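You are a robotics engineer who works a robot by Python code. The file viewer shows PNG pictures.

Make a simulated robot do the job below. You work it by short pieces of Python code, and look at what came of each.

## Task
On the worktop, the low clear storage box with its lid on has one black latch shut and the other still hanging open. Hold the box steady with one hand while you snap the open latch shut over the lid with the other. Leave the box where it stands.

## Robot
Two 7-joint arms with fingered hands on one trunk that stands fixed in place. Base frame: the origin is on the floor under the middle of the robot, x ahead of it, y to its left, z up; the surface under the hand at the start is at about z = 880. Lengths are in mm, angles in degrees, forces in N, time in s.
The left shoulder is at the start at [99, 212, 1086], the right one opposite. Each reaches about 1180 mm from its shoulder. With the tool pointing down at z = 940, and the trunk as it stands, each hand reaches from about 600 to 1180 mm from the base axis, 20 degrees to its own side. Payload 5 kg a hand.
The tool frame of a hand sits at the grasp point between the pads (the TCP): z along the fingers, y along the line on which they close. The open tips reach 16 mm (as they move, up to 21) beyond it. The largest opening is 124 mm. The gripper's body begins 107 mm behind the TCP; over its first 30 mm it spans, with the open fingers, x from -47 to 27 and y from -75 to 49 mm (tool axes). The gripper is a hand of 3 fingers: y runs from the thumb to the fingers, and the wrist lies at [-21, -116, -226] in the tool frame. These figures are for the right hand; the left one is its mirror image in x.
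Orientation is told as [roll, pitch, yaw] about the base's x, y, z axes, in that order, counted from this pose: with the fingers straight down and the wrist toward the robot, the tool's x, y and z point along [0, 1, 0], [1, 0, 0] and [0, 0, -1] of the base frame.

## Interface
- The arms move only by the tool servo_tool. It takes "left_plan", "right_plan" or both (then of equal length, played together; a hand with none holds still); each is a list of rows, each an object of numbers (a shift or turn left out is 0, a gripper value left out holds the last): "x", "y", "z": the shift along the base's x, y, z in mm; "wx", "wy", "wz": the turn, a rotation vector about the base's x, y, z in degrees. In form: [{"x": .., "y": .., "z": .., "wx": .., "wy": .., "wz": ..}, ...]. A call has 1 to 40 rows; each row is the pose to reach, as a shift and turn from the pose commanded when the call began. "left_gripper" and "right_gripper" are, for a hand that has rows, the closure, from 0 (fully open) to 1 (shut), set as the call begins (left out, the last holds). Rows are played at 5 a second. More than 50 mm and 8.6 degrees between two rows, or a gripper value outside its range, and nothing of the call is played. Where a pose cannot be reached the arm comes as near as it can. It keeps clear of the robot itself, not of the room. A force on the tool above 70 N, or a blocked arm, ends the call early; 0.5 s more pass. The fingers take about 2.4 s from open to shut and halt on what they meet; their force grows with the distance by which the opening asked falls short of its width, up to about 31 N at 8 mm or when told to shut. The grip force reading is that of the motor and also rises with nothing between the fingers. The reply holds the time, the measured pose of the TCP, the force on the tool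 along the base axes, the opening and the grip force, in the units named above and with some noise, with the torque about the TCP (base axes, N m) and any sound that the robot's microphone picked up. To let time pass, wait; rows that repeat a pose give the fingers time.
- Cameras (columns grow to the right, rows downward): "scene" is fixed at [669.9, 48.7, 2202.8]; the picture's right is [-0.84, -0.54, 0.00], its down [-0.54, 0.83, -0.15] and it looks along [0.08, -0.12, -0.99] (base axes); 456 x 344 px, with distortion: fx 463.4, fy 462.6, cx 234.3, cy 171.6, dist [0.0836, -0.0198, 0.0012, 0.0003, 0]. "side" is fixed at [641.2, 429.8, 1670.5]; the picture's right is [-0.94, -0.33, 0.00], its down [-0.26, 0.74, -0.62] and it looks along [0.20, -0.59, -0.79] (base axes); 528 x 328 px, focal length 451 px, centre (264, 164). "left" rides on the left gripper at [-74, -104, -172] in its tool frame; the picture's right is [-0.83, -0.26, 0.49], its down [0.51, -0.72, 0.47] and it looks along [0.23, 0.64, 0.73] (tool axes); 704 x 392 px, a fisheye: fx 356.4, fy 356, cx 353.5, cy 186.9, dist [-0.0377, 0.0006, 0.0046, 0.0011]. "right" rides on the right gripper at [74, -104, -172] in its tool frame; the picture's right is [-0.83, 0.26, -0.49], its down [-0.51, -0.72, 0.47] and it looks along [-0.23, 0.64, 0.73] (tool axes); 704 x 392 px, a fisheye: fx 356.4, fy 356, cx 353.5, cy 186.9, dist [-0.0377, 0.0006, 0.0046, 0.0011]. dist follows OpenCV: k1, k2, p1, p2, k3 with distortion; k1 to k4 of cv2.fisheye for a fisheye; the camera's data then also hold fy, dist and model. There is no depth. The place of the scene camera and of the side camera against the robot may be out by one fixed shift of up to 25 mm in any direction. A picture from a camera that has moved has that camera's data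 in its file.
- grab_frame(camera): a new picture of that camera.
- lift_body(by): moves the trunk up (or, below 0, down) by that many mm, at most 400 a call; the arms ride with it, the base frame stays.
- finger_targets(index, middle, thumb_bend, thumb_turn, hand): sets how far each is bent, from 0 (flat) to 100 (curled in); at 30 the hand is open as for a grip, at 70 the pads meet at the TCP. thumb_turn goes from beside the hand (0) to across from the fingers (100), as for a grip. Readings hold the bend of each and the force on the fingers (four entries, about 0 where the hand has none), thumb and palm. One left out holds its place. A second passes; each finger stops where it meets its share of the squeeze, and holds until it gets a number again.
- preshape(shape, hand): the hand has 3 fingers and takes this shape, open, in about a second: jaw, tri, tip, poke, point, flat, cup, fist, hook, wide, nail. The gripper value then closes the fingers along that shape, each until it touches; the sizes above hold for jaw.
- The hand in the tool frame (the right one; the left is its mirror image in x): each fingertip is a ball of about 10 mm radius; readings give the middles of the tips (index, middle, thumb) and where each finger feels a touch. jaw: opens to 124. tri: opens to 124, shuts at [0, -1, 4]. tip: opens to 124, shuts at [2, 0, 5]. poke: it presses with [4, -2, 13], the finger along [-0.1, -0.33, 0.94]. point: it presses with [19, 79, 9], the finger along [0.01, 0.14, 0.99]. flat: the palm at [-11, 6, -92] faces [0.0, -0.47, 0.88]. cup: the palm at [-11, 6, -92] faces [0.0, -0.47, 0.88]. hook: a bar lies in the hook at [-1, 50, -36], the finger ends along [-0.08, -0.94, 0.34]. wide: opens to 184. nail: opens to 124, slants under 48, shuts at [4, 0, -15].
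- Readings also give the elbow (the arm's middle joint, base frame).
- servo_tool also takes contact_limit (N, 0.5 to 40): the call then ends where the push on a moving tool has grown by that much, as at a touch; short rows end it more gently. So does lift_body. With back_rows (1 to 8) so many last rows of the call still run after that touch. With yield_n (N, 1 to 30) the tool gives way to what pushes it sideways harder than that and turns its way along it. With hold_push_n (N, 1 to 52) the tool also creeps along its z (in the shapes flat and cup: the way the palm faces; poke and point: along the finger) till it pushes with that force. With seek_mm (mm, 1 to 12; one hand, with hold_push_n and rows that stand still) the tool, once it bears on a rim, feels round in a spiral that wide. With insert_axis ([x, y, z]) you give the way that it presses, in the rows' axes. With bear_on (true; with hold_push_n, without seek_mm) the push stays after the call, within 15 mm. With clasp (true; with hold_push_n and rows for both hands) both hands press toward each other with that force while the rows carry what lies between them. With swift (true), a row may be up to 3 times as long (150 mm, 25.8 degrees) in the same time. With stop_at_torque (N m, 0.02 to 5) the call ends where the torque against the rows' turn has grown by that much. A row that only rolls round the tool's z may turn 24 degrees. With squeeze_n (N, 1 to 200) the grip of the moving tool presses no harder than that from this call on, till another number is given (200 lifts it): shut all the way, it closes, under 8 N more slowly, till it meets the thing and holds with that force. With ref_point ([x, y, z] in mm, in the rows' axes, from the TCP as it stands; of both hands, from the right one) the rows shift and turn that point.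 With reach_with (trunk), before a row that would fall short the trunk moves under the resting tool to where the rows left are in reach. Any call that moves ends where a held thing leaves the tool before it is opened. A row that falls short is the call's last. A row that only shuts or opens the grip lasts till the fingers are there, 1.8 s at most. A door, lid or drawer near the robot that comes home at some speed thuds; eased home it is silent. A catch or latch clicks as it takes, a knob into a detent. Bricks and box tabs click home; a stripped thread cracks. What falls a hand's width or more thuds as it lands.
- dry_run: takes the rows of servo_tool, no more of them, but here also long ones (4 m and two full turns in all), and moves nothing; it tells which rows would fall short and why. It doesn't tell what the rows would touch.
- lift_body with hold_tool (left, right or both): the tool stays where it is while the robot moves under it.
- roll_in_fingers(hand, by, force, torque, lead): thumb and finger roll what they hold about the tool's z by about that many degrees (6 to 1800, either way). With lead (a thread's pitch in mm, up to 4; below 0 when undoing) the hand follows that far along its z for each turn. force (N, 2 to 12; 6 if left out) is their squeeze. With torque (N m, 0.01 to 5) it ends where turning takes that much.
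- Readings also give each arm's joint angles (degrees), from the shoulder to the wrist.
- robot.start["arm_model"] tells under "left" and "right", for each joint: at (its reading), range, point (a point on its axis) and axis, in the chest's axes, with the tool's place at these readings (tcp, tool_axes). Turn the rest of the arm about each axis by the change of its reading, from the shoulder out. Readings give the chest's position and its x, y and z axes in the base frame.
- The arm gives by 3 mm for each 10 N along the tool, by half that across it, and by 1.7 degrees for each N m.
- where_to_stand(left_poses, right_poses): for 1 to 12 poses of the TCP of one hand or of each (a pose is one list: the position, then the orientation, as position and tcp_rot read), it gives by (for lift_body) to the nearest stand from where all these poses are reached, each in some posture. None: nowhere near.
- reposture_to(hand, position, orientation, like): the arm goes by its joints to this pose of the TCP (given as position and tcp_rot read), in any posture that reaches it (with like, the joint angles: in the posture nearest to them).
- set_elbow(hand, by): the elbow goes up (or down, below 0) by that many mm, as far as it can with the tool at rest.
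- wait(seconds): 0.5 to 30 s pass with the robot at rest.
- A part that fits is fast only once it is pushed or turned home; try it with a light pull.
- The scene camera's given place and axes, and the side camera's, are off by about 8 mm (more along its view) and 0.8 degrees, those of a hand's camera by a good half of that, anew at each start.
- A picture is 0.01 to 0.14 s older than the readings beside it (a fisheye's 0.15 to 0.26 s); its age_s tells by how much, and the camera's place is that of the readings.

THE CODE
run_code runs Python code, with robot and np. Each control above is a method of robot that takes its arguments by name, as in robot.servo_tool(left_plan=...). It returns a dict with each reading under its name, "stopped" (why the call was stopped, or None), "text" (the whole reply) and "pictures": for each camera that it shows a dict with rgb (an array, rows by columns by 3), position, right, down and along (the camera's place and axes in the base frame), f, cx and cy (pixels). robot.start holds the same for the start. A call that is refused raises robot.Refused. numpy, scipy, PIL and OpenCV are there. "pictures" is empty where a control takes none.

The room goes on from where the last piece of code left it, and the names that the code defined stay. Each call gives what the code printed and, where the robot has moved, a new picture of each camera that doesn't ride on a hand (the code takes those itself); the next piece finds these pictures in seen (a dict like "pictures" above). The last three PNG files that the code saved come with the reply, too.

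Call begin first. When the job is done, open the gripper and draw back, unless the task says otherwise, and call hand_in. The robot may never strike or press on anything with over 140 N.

Request:
begin()

```text
The code runs in /workdir/runs/start0.
clock: 0.0
left_position: [612.1, 211.9, 1147.8]
left_tcp_rot: [0.1, 0.0, -0.1]
left_ft_force: [-0.2, -0.3, 0.1]
left_wrist_torque: [-0.02, 0.0, -0.01]
left_width: 124.0
left_finger_force: 0.0
left_shape: jaw
left_bend: [30.0, 30.0, 30.0, 97.0]
left_finger forces: [0.1, 0.0, 0.0, 0.0, 0.0, 0.0]
left_fingertips: [[-8.7, 71.0, 3.1], [16.2, 71.2, 4.7], [-0.5, -71.8, 2.3]]
left_joint angles: [122.3, 50.8, -41.5, 124.8, 76.7, -115.2, 60.3]
left_elbow: [421.4, 566.6, 1092.0]
right_position: [724.4, -312.1, 1134.2]
right_tcp_rot: [0.0, 0.1, 0.0]
right_ft_force: [0.4, -0.5, 0.2]
right_wrist_torque: [0.0, -0.01, 0.0]
right_width: 123.6
right_finger_force: 0.1
right_shape: jaw
right_bend: [30.0, 30.0, 30.0, 97.0]
right_finger forces: [0.0, 0.0, 0.0, 0.1, 0.1, 0.0]
right_fingertips: [[9.6, 71.0, 4.1], [-15.5, 71.7, 5.5], [0.1, -72.2, 2.9]]
right_joint angles: [116.7, 54.6, -40.6, 109.4, -111.3, 105.7, -139.4]
right_elbow: [393.5, -586.5, 1064.5]
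trunk travel left (down, up): [-275.0, 288.0]
chest position: [83.2, 0.0, 1097.8]
chest axes: [[0.8074, -0.0002, -0.59], [0.0002, 1.0, 0.0], [0.59, -0.0001, 0.8074]]
at 0 s; pictures: scene, side
```

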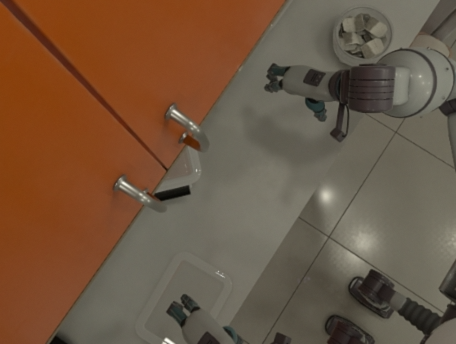

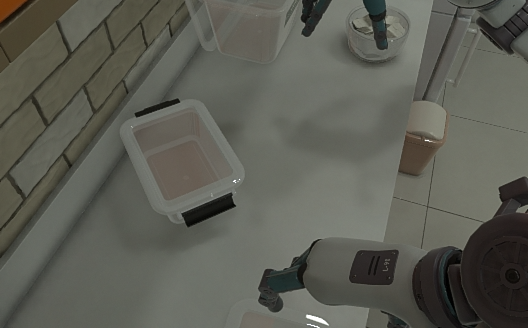

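```python
from PIL import Image
import cv2, json
def save(p,name,scale=2,crop=None):
    im=Image.fromarray(np.asarray(p['rgb']).astype(np.uint8))
    if crop: im=im.crop(crop)
    im=im.resize((int(im.width*scale),int(im.height*scale)),Image.LANCZOS)
    im.save(name)
print(robot.start.keys())
P=robot.start['pictures']
for k,v in P.items():
    print(k,{a:b for a,b in v.items() if a!='rgb'})
l=robot.grab_frame(camera='left'); r=robot.grab_frame(camera='right')
print(l.keys()); print(l['text'])
for d in (l,r):
  for k,v in d['pictures'].items():
    print(k,{a:b for a,b in v.items() if a!='rgb'})
save(P['side'],'side.png',5,(100,80,280,250))
save(l['pictures']['left'],'l.png',1.5);save(r['pictures']['right'],'r.png',1.5)
print(robot.start['arm_model'])
```

```text
dict_keys(['stopped', 'text', 'clock', 'left_position', 'left_tcp_rot', 'left_ft_force', 'left_wrist_torque', 'left_width', 'left_finger_force', 'left_shape', 'left_bend', 'left_finger forces', 'left_fingertips', 'left_joint angles', 'left_elbow', 'right_position', 'right_tcp_rot', 'right_ft_force', 'right_wrist_torque', 'right_width', 'right_finger_force', 'right_shape', 'right_bend', 'right_finger forces', 'right_fingertips', 'right_joint angles', 'right_elbow', 'trunk travel left (down, up)', 'chest position', 'chest axes', 'pictures', 'arm_model'])
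scene {'position': array([ 669.9,   48.7, 2202.8]), 'right': array([-0.841 , -0.5411,  0.    ]), 'down': array([-0.5352,  0.8319, -0.1466]), 'along': array([ 0.0793, -0.1233, -0.9892]), 'f': 463.4, 'cx': 234.3, 'cy': 171.6, 'fy': 462.6, 'dist': array([ 0.0836, -0.0198,  0.0012,  0.0003,  0.    ]), 'model': 'radial', 'age_s': 0.031}
right {'position': array([ 620.3, -238.9, 1304.7]), 'right': array([ 0.2594, -0.83  ,  0.4939]), 'down': array([-0.7208, -0.5067, -0.4729]), 'along': array([ 0.6428, -0.2333, -0.7297]), 'f': 356.4, 'cx': 353.5, 'cy': 186.9, 'fy': 356.0, 'dist': array([-0.0377,  0.0006,  0.0046,  0.0011]), 'model': 'fisheye', 'age_s': 0.173}
left {'position': array([ 507.7,  137.8, 1321.3]), 'right': array([-0.2614, -0.8312, -0.4907]), 'down': array([-0.7224,  0.5056, -0.4717]), 'along': array([ 0.6402,  0.2312, -0.7327]), 'f': 356.4, 'cx': 353.5, 'cy': 186.9, 'fy': 356.0, 'dist': array([-0.0377,  0.0006,  0.0046,  0.0011]), 'model': 'fisheye', 'age_s': 0.17}
side {'position': array([ 641.2,  429.8, 1670.5]), 'right': array([-0.9448, -0.3277,  0.    ]), 'down': array([-0.2573,  0.7418, -0.6193]), 'along': array([ 0.203 , -0.5851, -0.7851]), 'f': 450.6, 'cx': 264.0, 'cy': 164.0, 'age_s': 0.032}
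dict_keys(['stopped', 'text', 'taken', 'pictures'])
taken
left {'position': array([ 507.7,  137.8, 1321.3]), 'right': array([-0.2614, -0.8312, -0.4907]), 'down': array([-0.7224,  0.5056, -0.4717]), 'along': array([ 0.6402,  0.2312, -0.7327]), 'f': 356.4, 'cx': 353.5, 'cy': 186.9, 'fy': 356.0, 'dist': array([-0.0377,  0.0006,  0.0046,  0.0011]), 'model': 'fisheye', 'age_s': 0.17}
right {'position': array([ 620.3, -238.9, 1304.7]), 'right': array([ 0.2594, -0.83  ,  0.4939]), 'down': array([-0.7208, -0.5067, -0.4729]), 'along': array([ 0.6428, -0.2333, -0.7297]), 'f': 356.4, 'cx': 353.5, 'cy': 186.9, 'fy': 356.0, 'dist': array([-0.0377,  0.0006,  0.0046,  0.0011]), 'model': 'fisheye', 'age_s': 0.173}
{'left': {'at': [122.31, 50.75, -41.54, 124.81, 76.7, -115.17, 60.35], 'range': [[-66.0, 170.0], [-23.0, 147.0], [-147.0, 147.0], [2.0, 144.0], [-164.0, 164.0], [-115.0, 115.0], [-172.0, 172.0]], 'point': [[20.0, 127.9, 0.0], [20.0, 211.7, 0.0], [96.7, 322.9, 48.5], [277.0, 567.1, 194.4], [254.3, 470.2, 300.9], [171.0, 234.0, 466.6], [223.6, 234.0, 450.6]], 'axis': [[0.0, -1.0, 0.0], [-0.5345, 0.0, 0.8452], [-0.5347, -0.7744, -0.3382], [0.8443, -0.4736, -0.2506], [0.2774, 0.7865, -0.5518], [-0.2519, -0.4947, -0.8318], [-0.9571, 0.0001, 0.2898]], 'slides': [False, False, False, False, False, False, False], 'tcp': [397.5, 212.7, 352.8], 'tool_axes': [[0.0002, 1.0, 0.0001], [0.8074, -0.0002, 0.59], [0.59, 0.0, -0.8074]]}, 'right': {'at': [116.74, 54.57, -40.56, 109.39, -111.34, 105.72, -139.43], 'range': [[-66.0, 170.0], [-23.0, 147.0], [-147.0, 147.0], [2.0, 144.0], [-164.0, 164.0], [-115.0, 115.0], [-172.0, 172.0]], 'point': [[20.0, -128.0, 0.0], [20.0, -211.7, 0.0], [94.3, -328.7, 37.4], [272.4, -588.0, 157.7], [284.7, -522.6, 287.5], [270.3, -334.6, 521.2], [323.0, -334.6, 505.3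]], 'axis': [[0.0, -1.0, 0.0], [0.45, 0.0, -0.893], [0.5178, -0.8148, 0.2609], [-0.8454, -0.4404, 0.3022], [-0.048, 0.6261, 0.7783], [-0.1879, 0.7596, -0.6226], [0.9573, -0.0001, -0.289]], 'slides': [False, False, False, False, False, False, False], 'tcp': [496.9, -313.3, 407.6], 'tool_axes': [[0.0001, 1.0, 0.0], [0.807, -0.0001, 0.5906], [0.5906, -0.0001, -0.807]]}}
at 0 s; pictures: side.png, l.png, r.png
```

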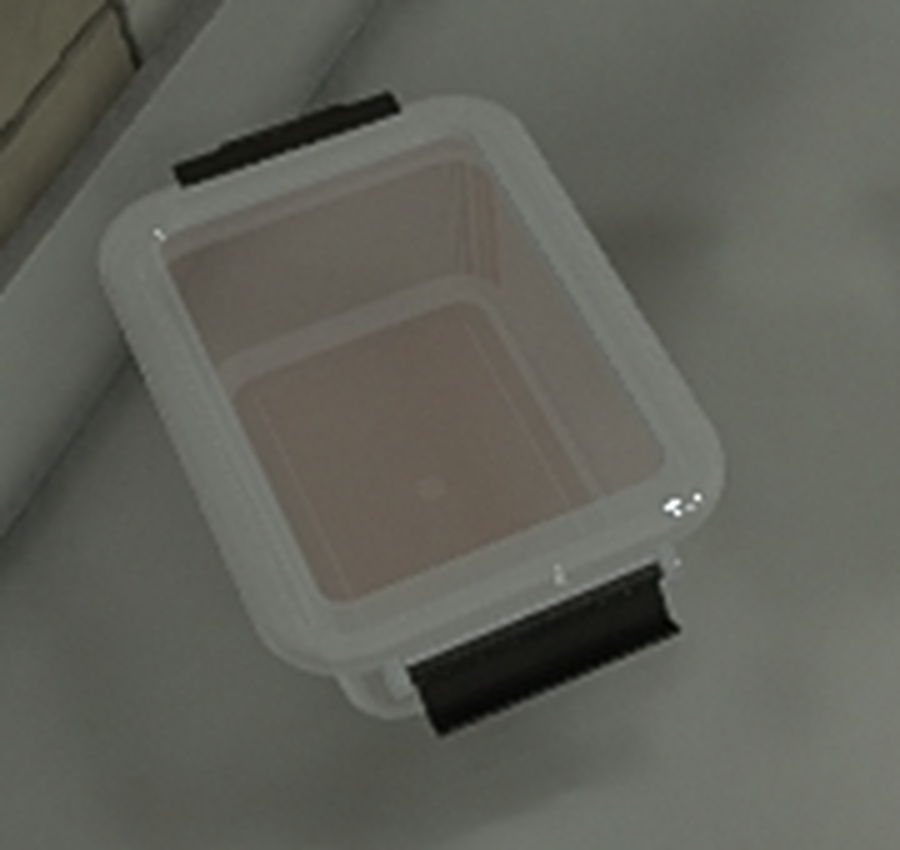

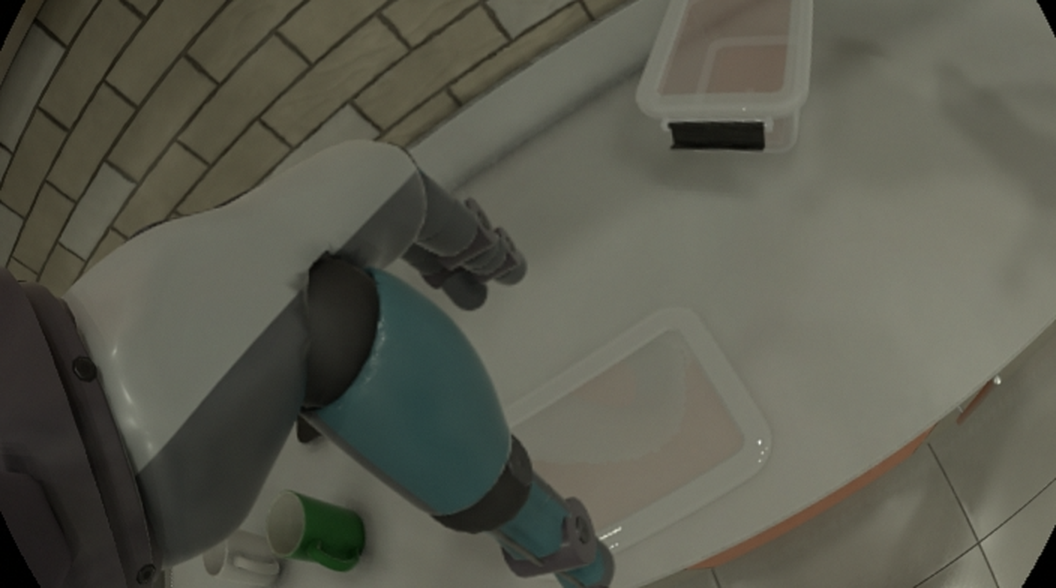

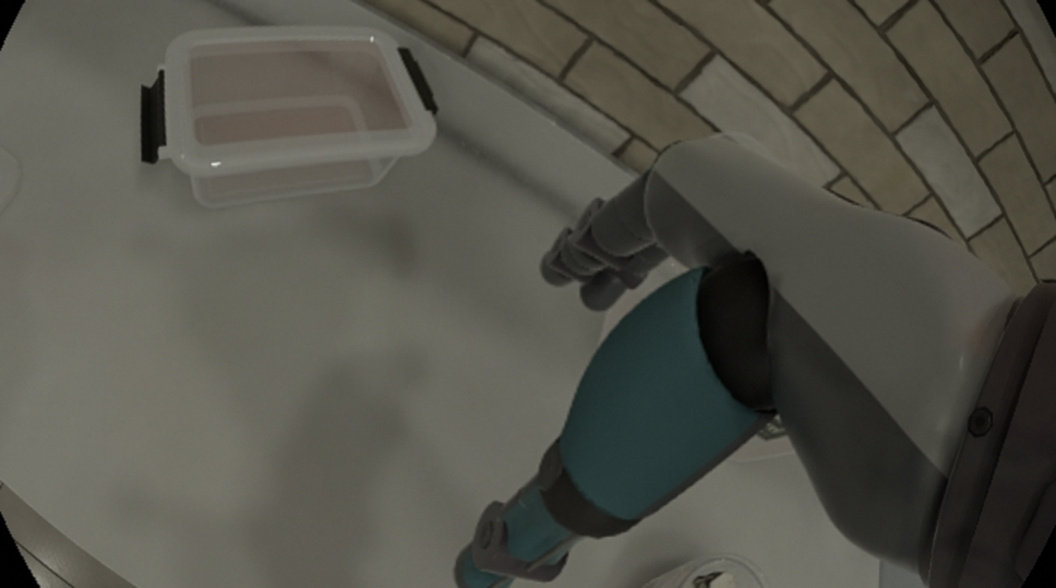

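```python
from scipy.spatial.transform import Rotation as Rot
from scipy.optimize import least_squares
def ray(p,u,v):
    fx=p['f'];fy=p.get('fy',fx)
    K=np.array([[fx,0,p['cx']],[0,fy,p['cy']],[0,0,1.]])
    pt=np.array([[[u,v]]],float)
    m=p.get('model')
    if m=='fisheye': x,y=cv2.fisheye.undistortPoints(pt,K,np.array(p['dist'],float)).ravel()
    elif m=='radial': x,y=cv2.undistortPoints(pt,K,np.array(p['dist'],float)).ravel()
    else: x,y=(u-p['cx'])/fx,(v-p['cy'])/fy
    d=x*p['right']+y*p['down']+p['along']
    return np.array(p['position'],float),d/np.linalg.norm(d)
def proj(p,X):
    X=np.atleast_2d(np.array(X,float))-p['position']
    c=np.stack([X@p['right'],X@p['down'],X@p['along']],1)
    fx=p['f'];fy=p.get('fy',fx);m=p.get('model')
    if m=='fisheye':
        r=np.hypot(c[:,0],c[:,1]);th=np.arctan2(r,c[:,2]);k=p['dist']
        td=th*(1+k[0]*th**2+k[1]*th**4+k[2]*th**6+k[3]*th**8)
        return np.stack([fx*td*c[:,0]/r+p['cx'],fy*td*c[:,1]/r+p['cy']],1)
    K=np.array([[fx,0,p['cx']],[0,fy,p['cy']],[0,0,1.]])
    return cv2.projectPoints(c,np.zeros(3),np.zeros(3),K,np.array(p.get('dist',np.zeros(5)),float))[0][:,0]
def onz(p,u,v,z):
    o,d=ray(p,u,v);return o+d*(z-o[2])/d[2]
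def tri(*obs):
    A=np.zeros((3,3));b=np.zeros(3);R=[ray(*o) for o in obs]
    for o,d in R:
        M=np.eye(3)-np.outer(d,d);A+=M;b+=M@o
    X=np.linalg.solve(A,b)
    return X.round(1),[round(float(np.linalg.norm(np.cross(X-o,d))),1) for o,d in R]
def zoom(p,name,crop,scale,gain=1.6,pts=None,step=10):
    from PIL import ImageDraw
    a=np.clip(np.asarray(p['rgb']).astype(float)*gain,0,255).astype(np.uint8)
    im=Image.fromarray(a).crop(crop);im=im.resize((int(im.width*scale),int(im.height*scale)),Image.BICUBIC)
    d=ImageDraw.Draw(im)
    for u in range((crop[0]//step+1)*step,crop[2],step):
        x=(u-crop[0]+.5)*scale;d.line([x,0,x,6],fill=(255,255,0));d.text((x-8,8),str(u),fill=(255,255,0))
    for v in range((crop[1]//step+1)*step,crop[3],step):
        y=(v-crop[1]+.5)*scale;d.line([0,y,6,y],fill=(255,255,0));d.text((8,y-5),str(v),fill=(255,255,0))
    if pts is not None:
        for u,v in proj(p,pts):
            x=(u-crop[0]+.5)*scale;y=(v-crop[1]+.5)*scale;d.ellipse([x-2,y-2,x+2,y+2],fill=(255,0,0))
    im.save(name)
L0=l['pictures']['left'];R0=r['pictures']['right'];S0=P['side'];C0=P['scene']
zoom(L0,'a.png',(410,0,560,120),6);zoom(R0,'b.png',(80,0,310,150),5);zoom(C0,'c.png',(100,90,230,230),6)
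```

```text
at 0 s; pictures: a.png, b.png, c.png
```

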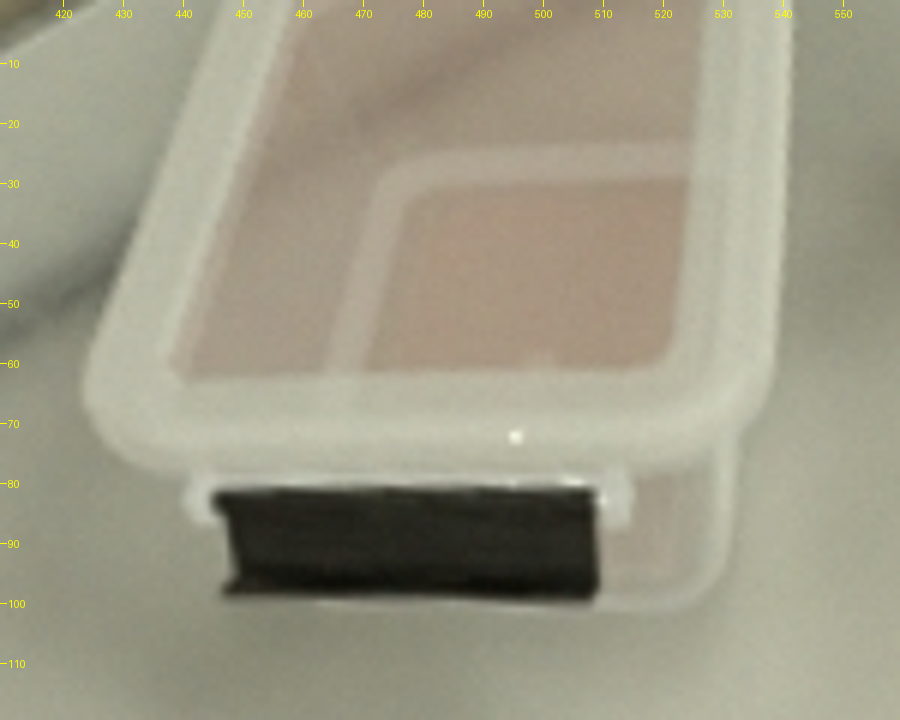

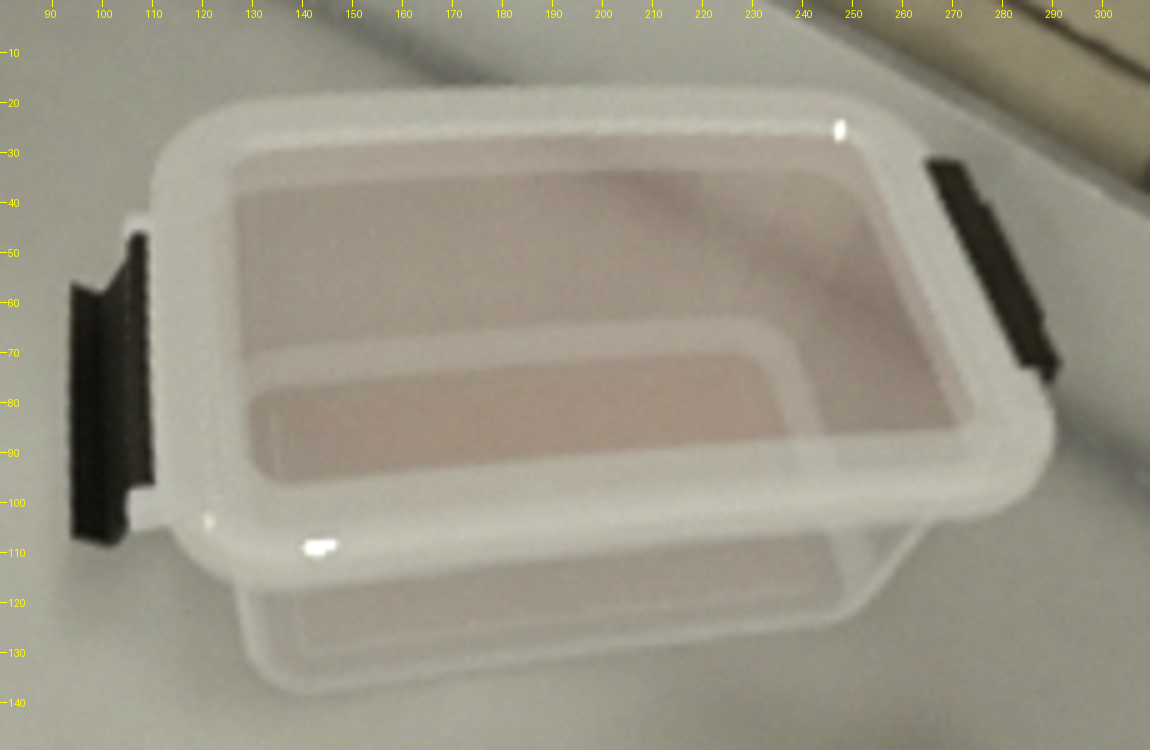

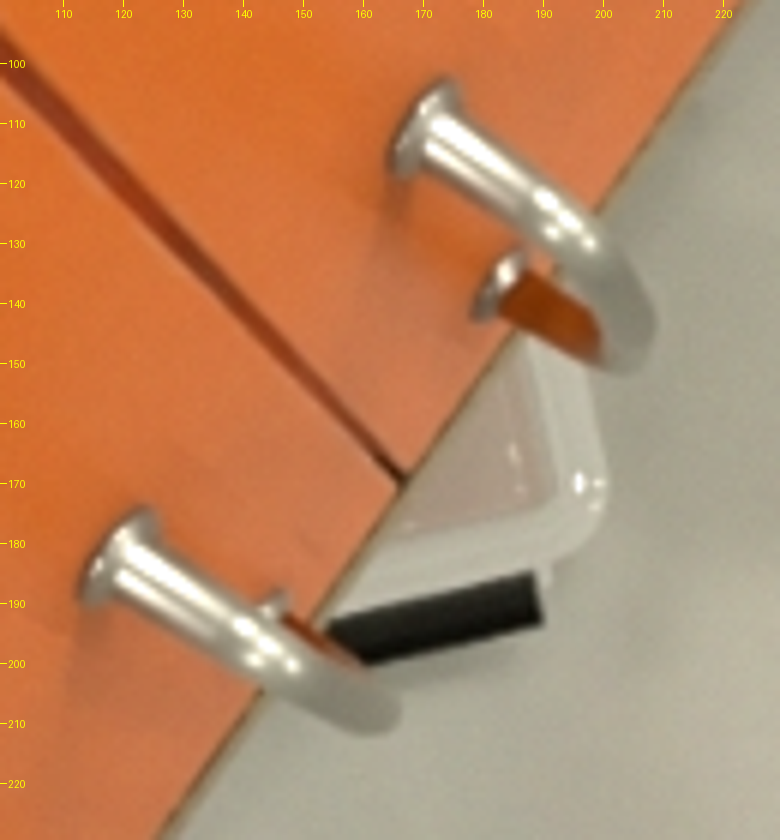

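```python
print('hinge A',tri((L0,444.8,81.8),(R0,106,46.5)),tri((L0,444.8,81.8),(R0,106,46.5),(S0,181.1,213.1)))
print('hinge B',tri((L0,508.5,81.5),(R0,107,98)),tri((L0,508.5,81.5),(R0,107,98),(S0,231.1,192.1),(C0,188,184.5)))
print('tip A',tri((L0,446.3,98.5),(R0,93.7,56)),tri((L0,446.3,98.5),(R0,93.7,56),(S0,187.5,226.9)))
print('tip B',tri((L0,508.5,99.3),(R0,94,107)),tri((L0,508.5,99.3),(R0,94,107),(S0,235.5,205.5),(C0,190,193.5)))
print('shut A',tri((R0,265,31.5),(S0,135.8,116.5)))
print('shut B',tri((R0,284,72.5),(S0,179.8,101.5)))
for z in (950,960,970):
  print(z,[onz(R0,*q,z).round() for q in [(126,29),(252,25),(275,86),(130,97)]])
  print(z,[onz(S0,100+q[0]/5-.5,80+q[1]/5-.5,z).round() for q in [(325,612),(158,245),(475,130),(672,475)]])
print('bottom',[onz(R0,*q,880).round() for q in [(135,138),(250,123)]],onz(L0,528,100,880))
# cabinet
for z in (1350,1400,1450,1500): print(z,onz(C0,167,170,z).round(),onz(C0,126,229,z).round(),onz(C0,224,90,z).round())
zoom(S0,'a.png',(0,0,528,328),2,step=50)
```

```text
hinge A (array([911.3,  59.9, 956.1]), [0.5, 0.5]) (array([922.8,  60.6, 952.2]), [4.8, 8.5, 11.6])
hinge B (array([841.9, -13.9, 957.7]), [1.0, 1.0]) (array([853.6, -12.9, 952.9]), [6.0, 9.1, 10.7, 4.6])
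tip A (array([895.9,  72.2, 940.7]), [0.6, 0.6]) (array([906.7,  73.7, 935.8]), [5.5, 6.9, 10.0])
tip B (array([ 8.286e+02, -2.000e-01,  9.421e+02]), [0.0, 0.0]) (array([839.1,   2.4, 936.9]), [7.1, 7.0, 10.3, 5.5])
shut A (array([1115.6, -114.9,  971.9]), [9.1, 9.1])
shut B (array([1046.6, -187. ,  972.5]), [9.0, 9.0])
950 [array([966.,  70., 950.]), array([1130.,  -79.,  950.]), array([1023., -184.,  950.]), array([866., -34., 950.])]
950 [array([977.,  42., 950.]), array([1132., -105.,  950.]), array([1032., -215.,  950.]), array([876., -62., 950.])]
960 [array([956.,  61., 960.]), array([1115.,  -84.,  960.]), array([1011., -185.,  960.]), array([859., -40., 960.])]
960 [array([972.,  48., 960.]), array([1126.,  -98.,  960.]), array([1026., -206.,  960.]), array([872., -55., 960.])]
970 [array([946.,  53., 970.]), array([1101.,  -88.,  970.]), array([1000., -187.,  970.]), array([852., -46., 970.])]
970 [array([968.,  53., 970.]), array([1119.,  -90.,  970.]), array([1021., -197.,  970.]), array([869., -49., 970.])]
bottom [array([861., -50., 880.]), array([ 996., -178.,  880.])] [858.52808088 -47.86090932 880.        ]
1350 [ 845.    8. 1350.] [ 847.  138. 1350.] [ 840. -179. 1350.]
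1400 [ 835.   10. 1400.] [ 836.  132. 1400.] [ 830. -166. 1400.]
1450 [ 825.   12. 1450.] [ 826.  127. 1450.] [ 820. -153. 1450.]
1500 [ 814.   15. 1500.] [ 816.  122. 1500.] [ 810. -139. 1500.]
at 0 s; pictures: a.png
```

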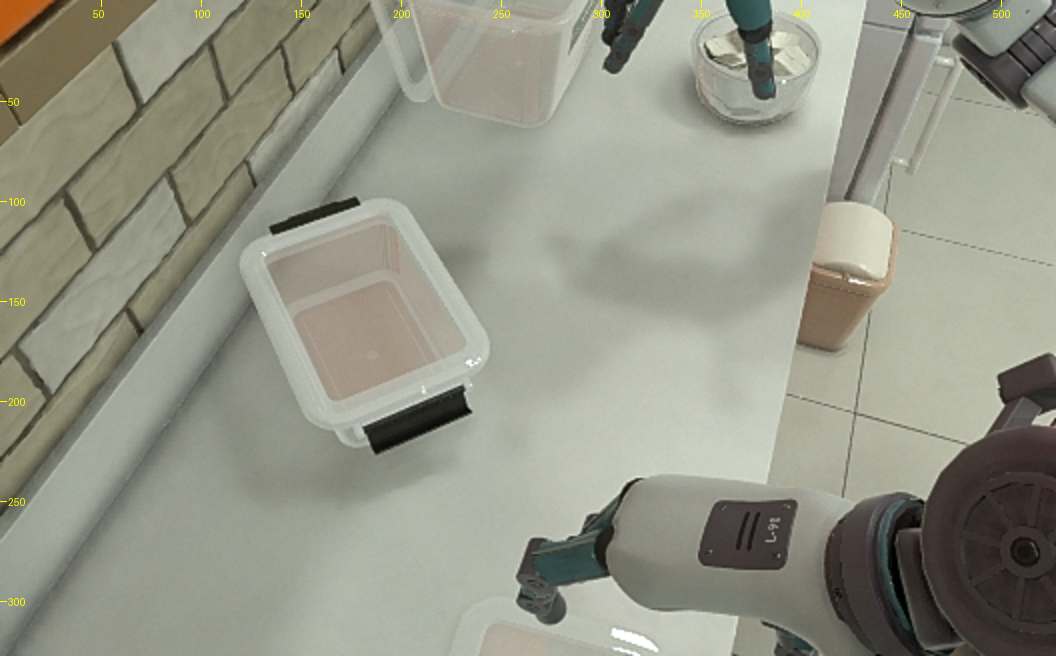

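```python
R_BASE=np.array([[0,1,0],[1,0,0],[0,0,-1.]]).T
def Rtool(rpy): return Rot.from_euler('xyz',rpy,degrees=True).as_matrix()@R_BASE
ST=dict(robot.start)
def upd(r,show=True,keys=None):
    for k,v in r.items():
        if k not in('pictures',): ST[k]=v
    if show:
        print('stopped:',r.get('stopped'),'t',r.get('clock'))
        for k,v in r.items():
            if any(s in k for s in (keys or ['position','tcp_rot','ft_force','torque','finger forces','sound','bend'])) and 'chest' not in k: print('  ',k,v)
    return r
def tips(h):
    return np.array(ST[h+'_position'])+np.array(ST[h+'_fingertips'])@Rtool(ST[h+'_tcp_rot']).T
CMD={h:[np.array(ST[h+'_position'],float),Rot.from_euler('xyz',ST[h+'_tcp_rot'],degrees=True)] for h in('left','right')}
def ori(yaw,pitch=0,roll=0): # pitch>0: fingers forward
    return Rot.from_euler('z',yaw,degrees=True)*Rot.from_euler('y',-pitch,degrees=True)*Rot.from_euler('x',roll,degrees=True)
def plan(h,pos,rot=None,step=35,astep=6,n=None):
    p0=np.array(ST[h+'_position'],float);r0=Rot.from_euler('xyz',ST[h+'_tcp_rot'],degrees=True)
    d=np.array(pos,float)-p0
    w=(rot*r0.inv()).as_rotvec(degrees=True) if rot is not None else np.zeros(3)
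    n=n or int(max(1,np.ceil(np.linalg.norm(d)/step),np.ceil(np.linalg.norm(w)/astep)))
    return [dict(zip(['x','y','z','wx','wy','wz'],map(float,np.r_[d,w]*(i+1)/n))) for i in range(n)]
r=robot.preshape(shape='flat',hand='left');upd(r,False);print(r['text'])
print(robot.dry_run(left_plan=plan('left',[760,130,1000],ori(-43,5)))['text'])
print(robot.dry_run(right_plan=plan('right',[900,-110,1060],ori(45,10)))['text'])
```

```text
clock: 0.9
left_position: [612.1, 211.9, 1147.9]
left_tcp_rot: [0.1, 0.0, -0.1]
left_ft_force: [-0.5, -0.7, 0.3]
left_wrist_torque: [0.01, 0.03, 0.0]
left_width: 0.0
left_finger_force: 0.0
left_shape: flat
left_bend: [1.0, 1.0, 34.0, 13.0]
left_finger forces: [0.0, 0.0, 0.1, 0.0, 0.0, 0.1]
left_fingertips: [[-15.2, 116.0, -26.2], [15.0, 129.0, -21.1], [-57.6, 65.4, -56.4]]
left_joint angles: [122.3, 50.7, -41.5, 124.8, 76.7, -115.2, 60.4]
left_elbow: [421.4, 566.6, 1092.0]
right_position: [724.5, -312.0, 1134.1]
right_tcp_rot: [0.0, 0.1, 0.0]
right_ft_force: [-0.4, 0.2, -0.1]
right_wrist_torque: [0.02, 0.02, -0.01]
right_width: 123.8
right_finger_force: 0.1
right_shape: jaw
right_bend: [30.0, 30.0, 30.0, 97.0]
right_finger forces: [0.0, 0.0, 0.0, 0.1, 0.0, 0.1]
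right_fingertips: [[9.6, 71.0, 4.1], [-15.5, 71.7, 5.5], [0.1, -72.2, 2.9]]
right_joint angles: [116.7, 54.6, -40.6, 109.4, -111.3, 105.7, -139.4]
right_elbow: [393.5, -586.5, 1064.5]
trunk travel left (down, up): [-275.0, 288.0]
chest position: [83.2, 0.0, 1097.8]
chest axes: [[0.8074, 0.0, -0.5901], [0.0, 1.0, 0.0], [0.5901, 0.0, 0.8074]]
every row is in reach
left fingertips at the last pose, as now bent (base frame): [[831.0, 43.0, 1036.0], [863.0, 56.0, 1033.0], [765.0, 48.0, 1062.0]]
right hand would fall short: row 7, 8 (row 7: joint 7 at its end (1 is at the shoulder); short by 4.0 mm and 1.0 degrees; another posture of the arm reaches the last pose; with reach_with the robot looks for a place from which the rows are in reach)
right fingertips at the last pose, as now bent (base frame): [[944.0, -55.0, 1068.0], [962.0, -72.0, 1068.0], [850.0, -161.0, 1045.0]]
at 1 s; pictures: scene, side
```

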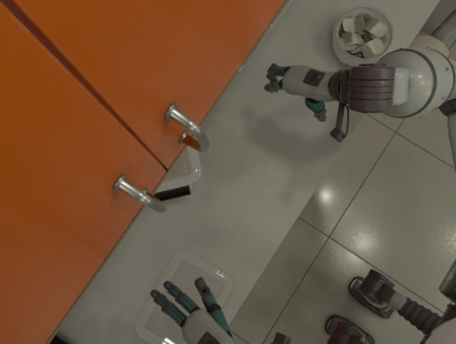

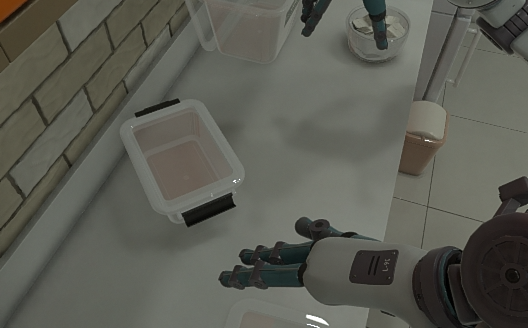

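```python
pl=plan('left',[745,145,1000],ori(-43,0),n=10);pr=plan('right',[870,-140,1070],ori(35,0),n=10)
print(robot.dry_run(left_plan=pl,right_plan=pr)['text'])
r=upd(robot.servo_tool(left_plan=pl,right_plan=pr),keys=['position','rot','force','joint','elbow'])
def grab(c):
    return robot.grab_frame(camera=c)['pictures'][c]
robot.wait(seconds=0.5)
L1=grab('left');R1=grab('right')
zoom(L1,'a.png',(0,0,704,392),1.6,step=50,gain=1.4);zoom(R1,'b.png',(0,0,704,392),1.6,step=50,gain=1.4)
```

```text
every row is in reach
left fingertips at the last pose, as now bent (base frame): [[818.0, 56.0, 1027.0], [850.0, 69.0, 1021.0], [754.0, 60.0, 1057.0]]
right fingertips at the last pose, as now bent (base frame): [[923.0, -93.0, 1066.0], [938.0, -113.0, 1065.0], [811.0, -183.0, 1068.0]]
stopped: None t 3.5
   left_position [746.1, 146.4, 1001.0]
   left_tcp_rot [0.0, 0.1, -43.2]
   left_ft_force [-0.2, 0.4, 0.1]
   left_finger_force 0.1
   left_finger forces [0.0, 0.0, 0.0, 0.1, 0.1, 0.0]
   left_joint angles [109.6, 47.3, -50.2, 109.0, 79.3, -83.4, 12.3]
   left_elbow [434.9, 546.7, 1008.9]
   right_position [868.9, -140.8, 1071.0]
   right_tcp_rot [0.2, 0.0, 35.1]
   right_ft_force [-0.3, 0.1, -0.2]
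   right_finger_force 0.1
   right_finger forces [0.0, 0.0, 0.0, 0.0, 0.0, 0.0]
   right_joint angles [117.8, 34.8, -49.6, 86.4, -107.1, 88.3, -171.1]
   right_elbow [506.8, -462.1, 1049.2]
   left joints allow a turn about the tool's z of [170.0, -180.0]
   right joints allow a turn about the tool's z of [160.0, 0.0]
at 4 s; pictures: scene, side, a.png, b.png
```

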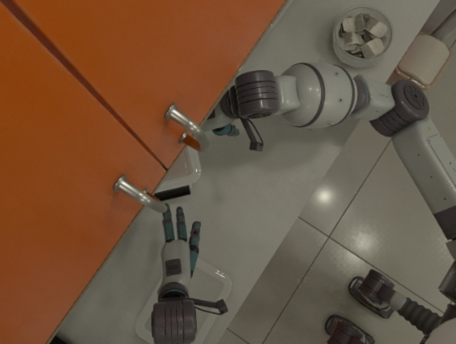

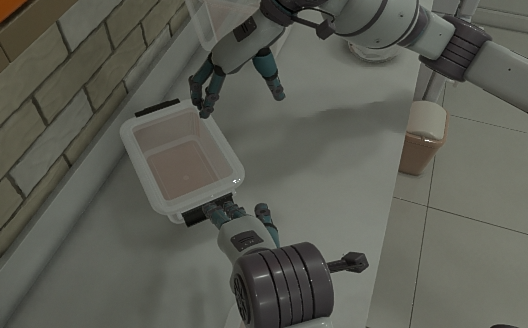

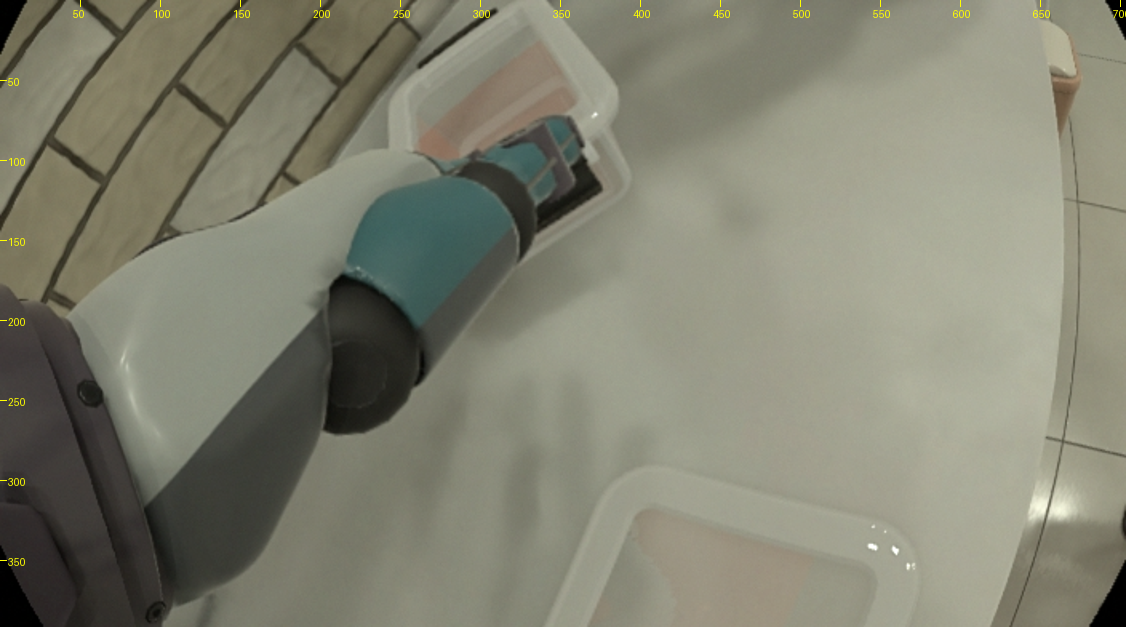

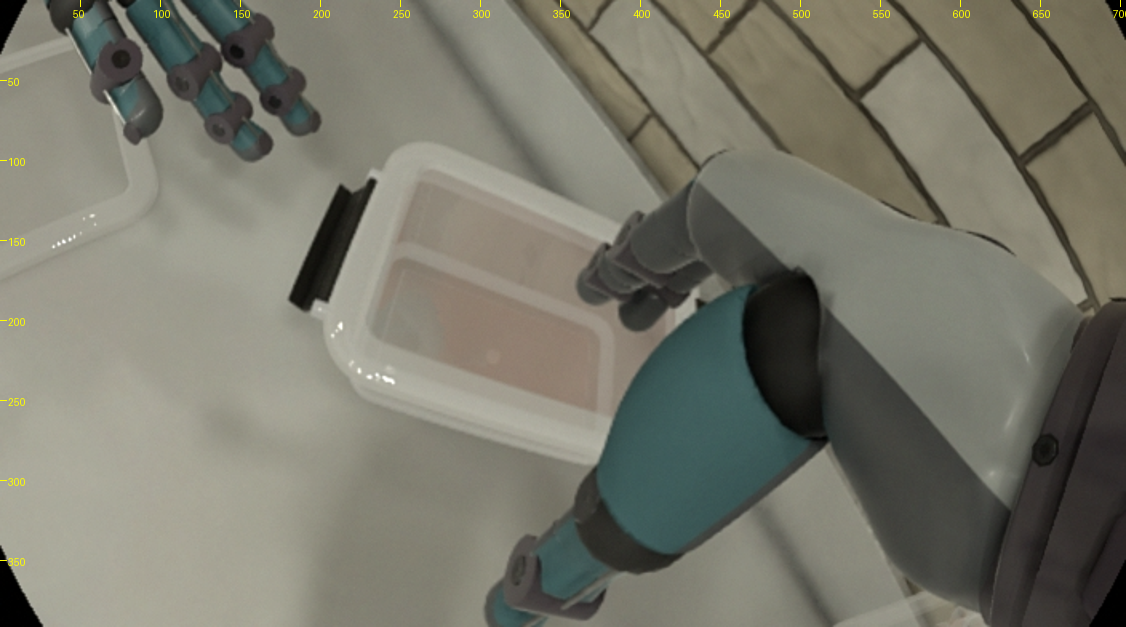

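```python
print(tips('left'))
zoom(R1,'a.png',(120,50,290,250),5,pts=np.vstack([tips('left'),[[911.3,59.9,956.1],[841.9,-13.9,957.7],[895.9,72.2,940.7],[828.6,-.2,942.1]]]))
zoom(L1,'b.png',(300,40,410,160),7,pts=np.vstack([[[911.3,59.9,956.1],[841.9,-13.9,957.7],[895.9,72.2,940.7],[828.6,-.2,942.1]]]))
print(robot.dry_run(right_plan=plan('right',[800,-130,1000],ori(35,25)))['text'])
```

```text
[[ 818.57459148   56.39301014 1027.10029438]
 [ 851.89995302   67.349888   1022.87097926]
 [ 761.51859216   60.99885886 1058.67843711]]
every row is in reach
right fingertips at the last pose, as now bent (base frame): [[850.0, -85.0, 1025.0], [865.0, -105.0, 1025.0], [748.0, -167.0, 966.0]]
at 4 s; pictures: scene, side, a.png, b.png
```

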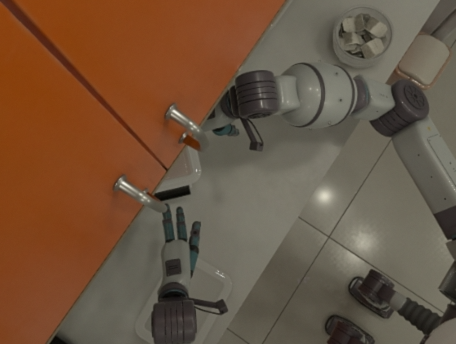

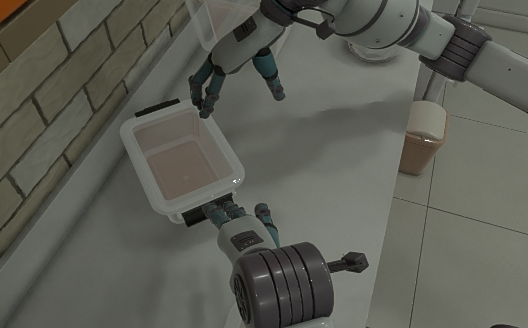

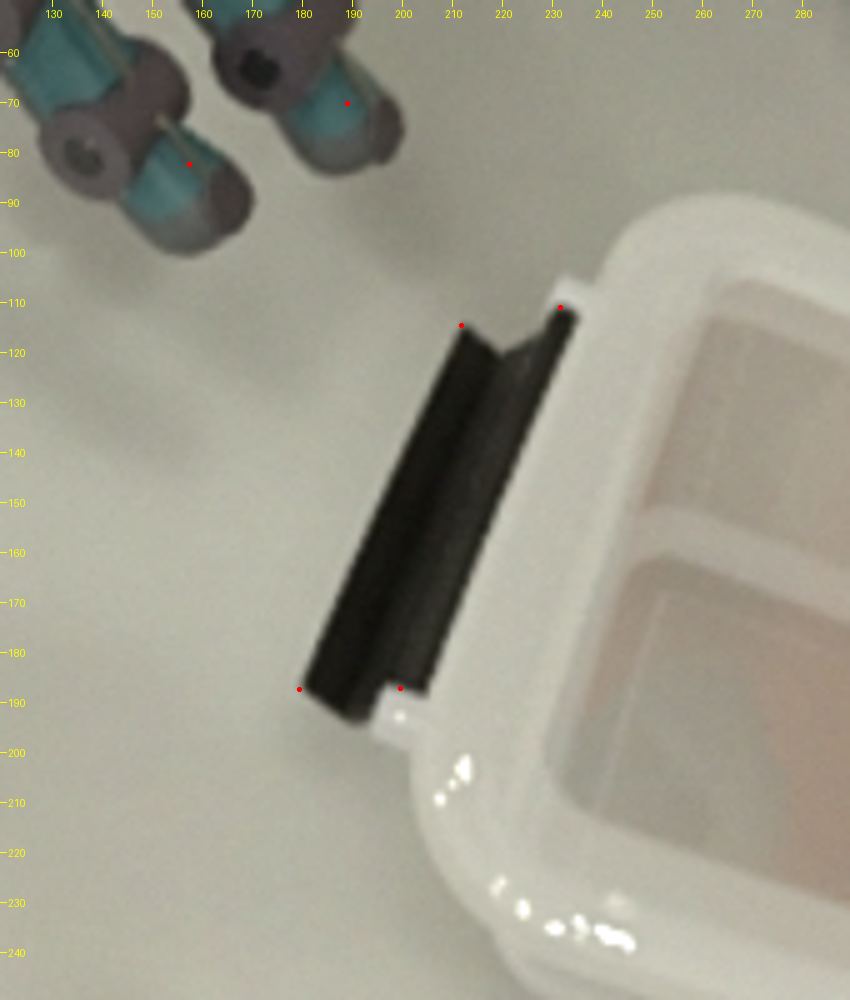

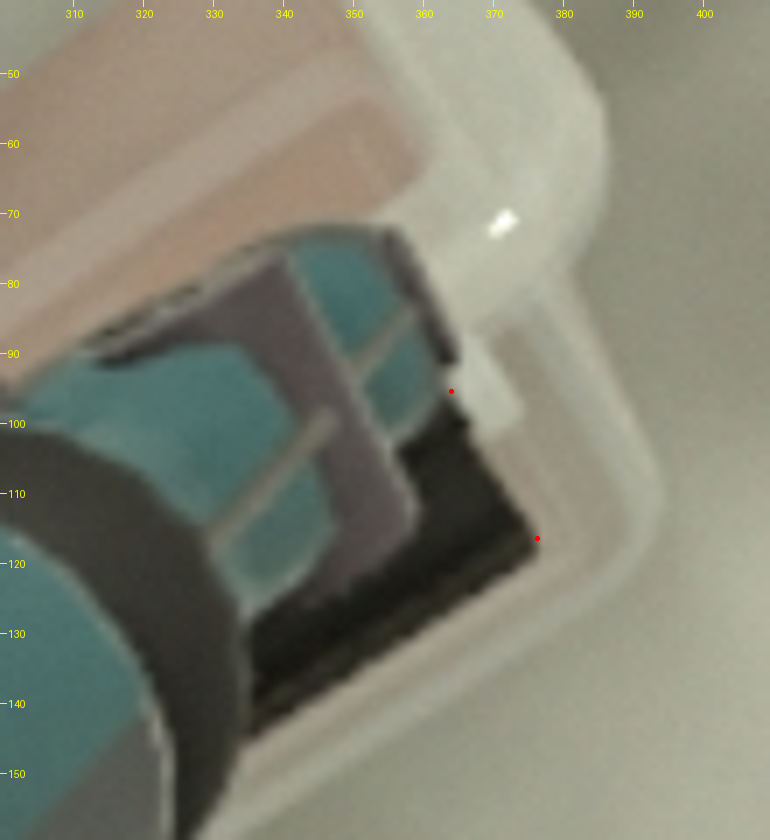

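```python
pr=plan('right',[850,-115,1005],ori(35,35))
print(robot.dry_run(right_plan=pr)['text'])
r=upd(robot.servo_tool(right_plan=pr),keys=['right_position','right_tcp','force','joint','elbow'])
robot.wait(seconds=0.5)
R2=grab('right')
A4=np.array([[911.3,59.9,956.1],[841.9,-13.9,957.7],[895.9,72.2,940.7],[828.6,-.2,942.1]])
zoom(R2,'b.png',(0,0,704,392),1.6,step=50,gain=1.4)
c=proj(R2,A4.mean(0))[0].astype(int)
zoom(R2,'a.png',(c[0]-60,c[1]-70,c[0]+80,c[1]+70),7,pts=A4)
```

```text
every row is in reach
right fingertips at the last pose, as now bent (base frame): [[896.0, -74.0, 1041.0], [911.0, -93.0, 1041.0], [804.0, -149.0, 961.0]]
stopped: None t 5.6
   left_ft_force [0.4, 0.1, -0.1]
   left_finger_force 0.0
   left_finger forces [0.0, 0.0, 0.1, 0.0, 0.1, 0.0]
   left_joint angles [109.6, 47.4, -50.2, 109.1, 79.2, -83.3, 12.4]
   left_elbow [433.2, 542.4, 1009.3]
   right_position [851.8, -115.4, 1003.8]
   right_tcp_rot [-0.5, -35.2, 35.0]
   right_ft_force [-0.3, 0.4, 1.2]
   right_finger_force 0.0
   right_finger forces [0.0, 0.0, 0.0, 0.0, 0.1, 0.0]
   right_joint angles [92.4, 46.0, -40.3, 110.7, -125.4, 49.5, -161.8]
   right_elbow [404.6, -540.4, 915.6]
   right joints allow a turn about the tool's z of [340.0, -10.0]
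at 6 s; pictures: scene, side, b.png, a.png
```

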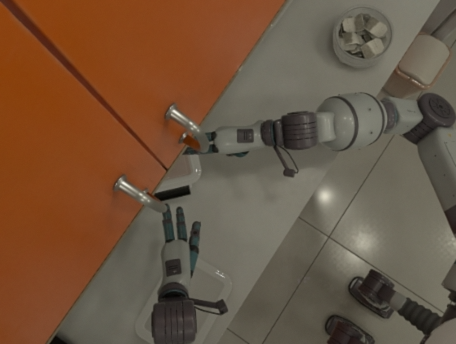

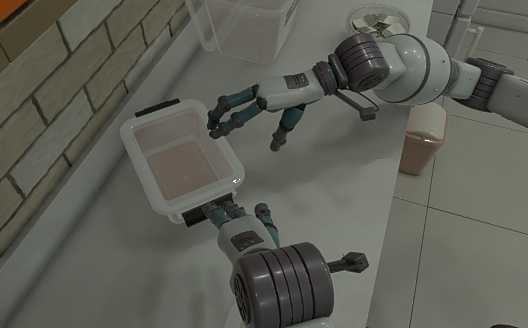

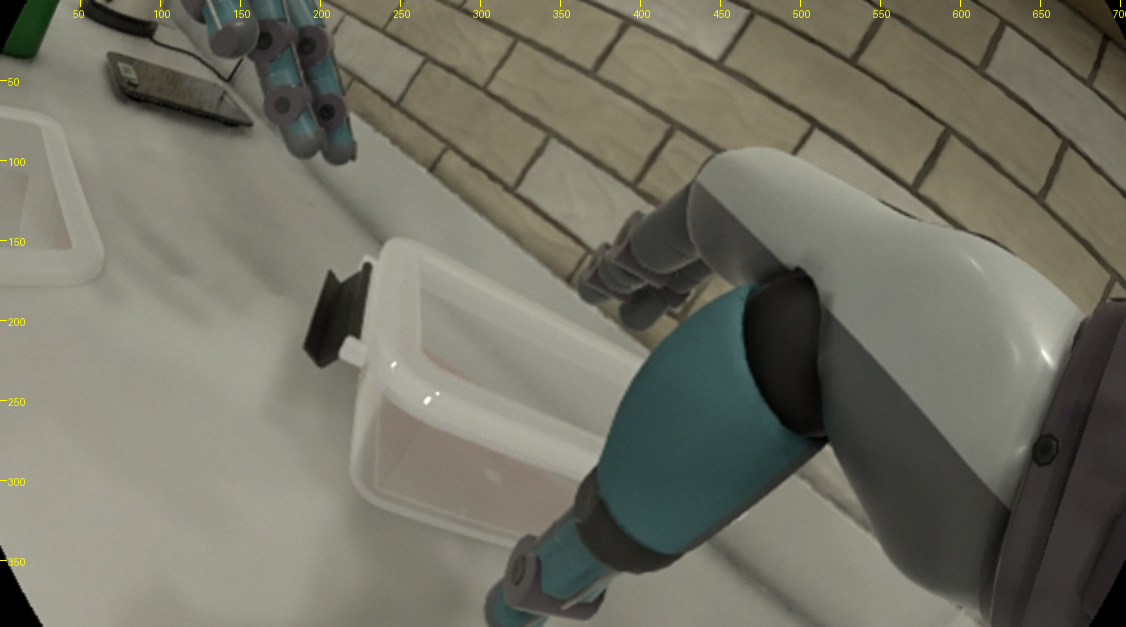

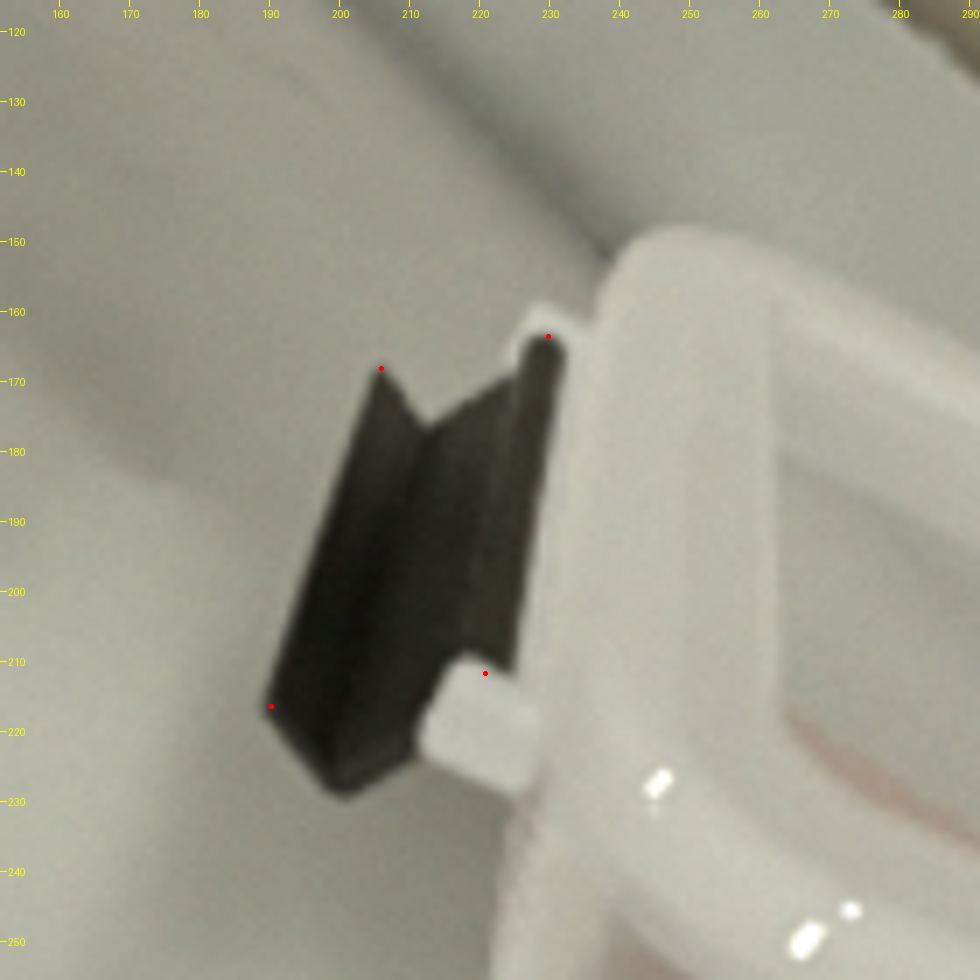

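```python
tA=tri((L0,446.3,98.5),(R0,93.7,56),(R1,212,114.5),(R2,205.8,168));tB=tri((L0,508.5,99.3),(R0,94,107),(R1,179.8,187),(R2,189,216.5));print(tA,tB)
a=tA[0]-tB[0];a[2]=0;W=np.linalg.norm(a);a/=W;n=np.array([-a[1],a[0],0]);print(W,a,n,np.degrees(np.arctan2(-n[1],-n[0])))
M=(tA[0]+tB[0])/2;M[2]=0
def onplane(p,u,v,s,O):
    o,d=ray(p,u,v);t=(s-(o-O)@a)/(d@a);X=o+t*d;return X
def loc(X,O): X=np.atleast_2d(X);return np.stack([(X-O)@n,(X-O)@a,X[:,2]],1).round(1)
hA=onplane(R2,229,166.3,W/2,M);print('hinge far',loc(hA,M))
H=M+n*((hA-M)@n);print(H)
for nm,p,u,v,s in [('tipA',R2,205.8,168,1),('innerA',R2,212.7,176.5,1),('tipB',R2,189,216.5,-1),('cornerB',R2,200.5,229.8,-1),('backB',R2,211,224,-1),('cornerB R1',R1,190.5,194.5,-1),('innerA R1',R1,219.5,120.5,1)]:
    print(nm,loc(onplane(p,u,v,s*W/2,M),H))
print('glint/inner corner near',[loc(tri(*o)[0],H) for o in [((R2,263,217),(R1,230,208),(R0,130,95)),((R2,262,160),(R1,263,106),(R0,126,30))]])
print('center dot',tri((R1,307.3,222.5),(R2,307.5,297)),loc(tri((R1,307.3,222.5),(R2,307.5,297))[0],H))
for z in (965,972,980):
  print(z,'shut latch',loc(np.array([onz(R0,265,31.5,z),onz(R0,284,72.5,z),onz(R0,272,31.5,z),onz(R0,291,72,z)]),H))
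print('shut L1/R0',loc(tri((R0,265,31.5),(L1,263,43))[0],H),loc(tri((R0,284,72.5),(L1,311,7.5))[0],H))
zoom(L1,'a.png',(230,0,400,120),6)
zoom(R2,'b.png',(180,130,420,350),4,gain=1.3)
```

```text
(array([896. ,  72.3, 940.7]), [0.6, 0.6, 0.2, 0.2]) (array([8.287e+02, 1.000e-01, 9.418e+02]), [0.4, 0.1, 0.5, 0.8])
98.70222895152872 [0.68184884 0.73149311 0.        ] [-0.73149311  0.68184884  0.        ] -42.98828715091114
hinge far [[-20.   49.4 953.6]]
[877.00578242  22.53886209   0.        ]
tipA [[ 20.2  49.4 940.7]]
innerA [[  9.9  49.4 935.8]]
tipB [[ 20.8 -49.4 941.4]]
cornerB [[  8.3 -49.4 935. ]]
backB [[  3.  -49.4 943.8]]
cornerB R1 [[  7.7 -49.4 936.2]]
innerA R1 [[  9.5  49.4 936. ]]
glint/inner corner near [array([[-27.6, -68.5, 976.4]]), array([[-29.1,  62.3, 971.5]])]
center dot (array([975.3, -67.1, 875.7]), [1.0, 1.0]) [[-133.     1.5  875.7]]
965 shut latch [[-262.2   61.4  965. ]
 [-261.5  -37.8  965. ]
 [-275.8   62.3  965. ]
 [-274.3  -36.8  965. ]]
972 shut latch [[-256.6   52.6  972. ]
 [-255.9  -44.5  972. ]
 [-269.9   53.4  972. ]
 [-268.4  -43.6  972. ]]
980 shut latch [[-250.2   42.6  980. ]
 [-249.6  -52.3  980. ]
 [-263.2   43.4  980. ]
 [-261.7  -51.4  980. ]]
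shut L1/R0 [[-254.8   49.3  972.4]] [[-254.4  -46.7  973.1]]
at 6 s; pictures: a.png, b.png
```

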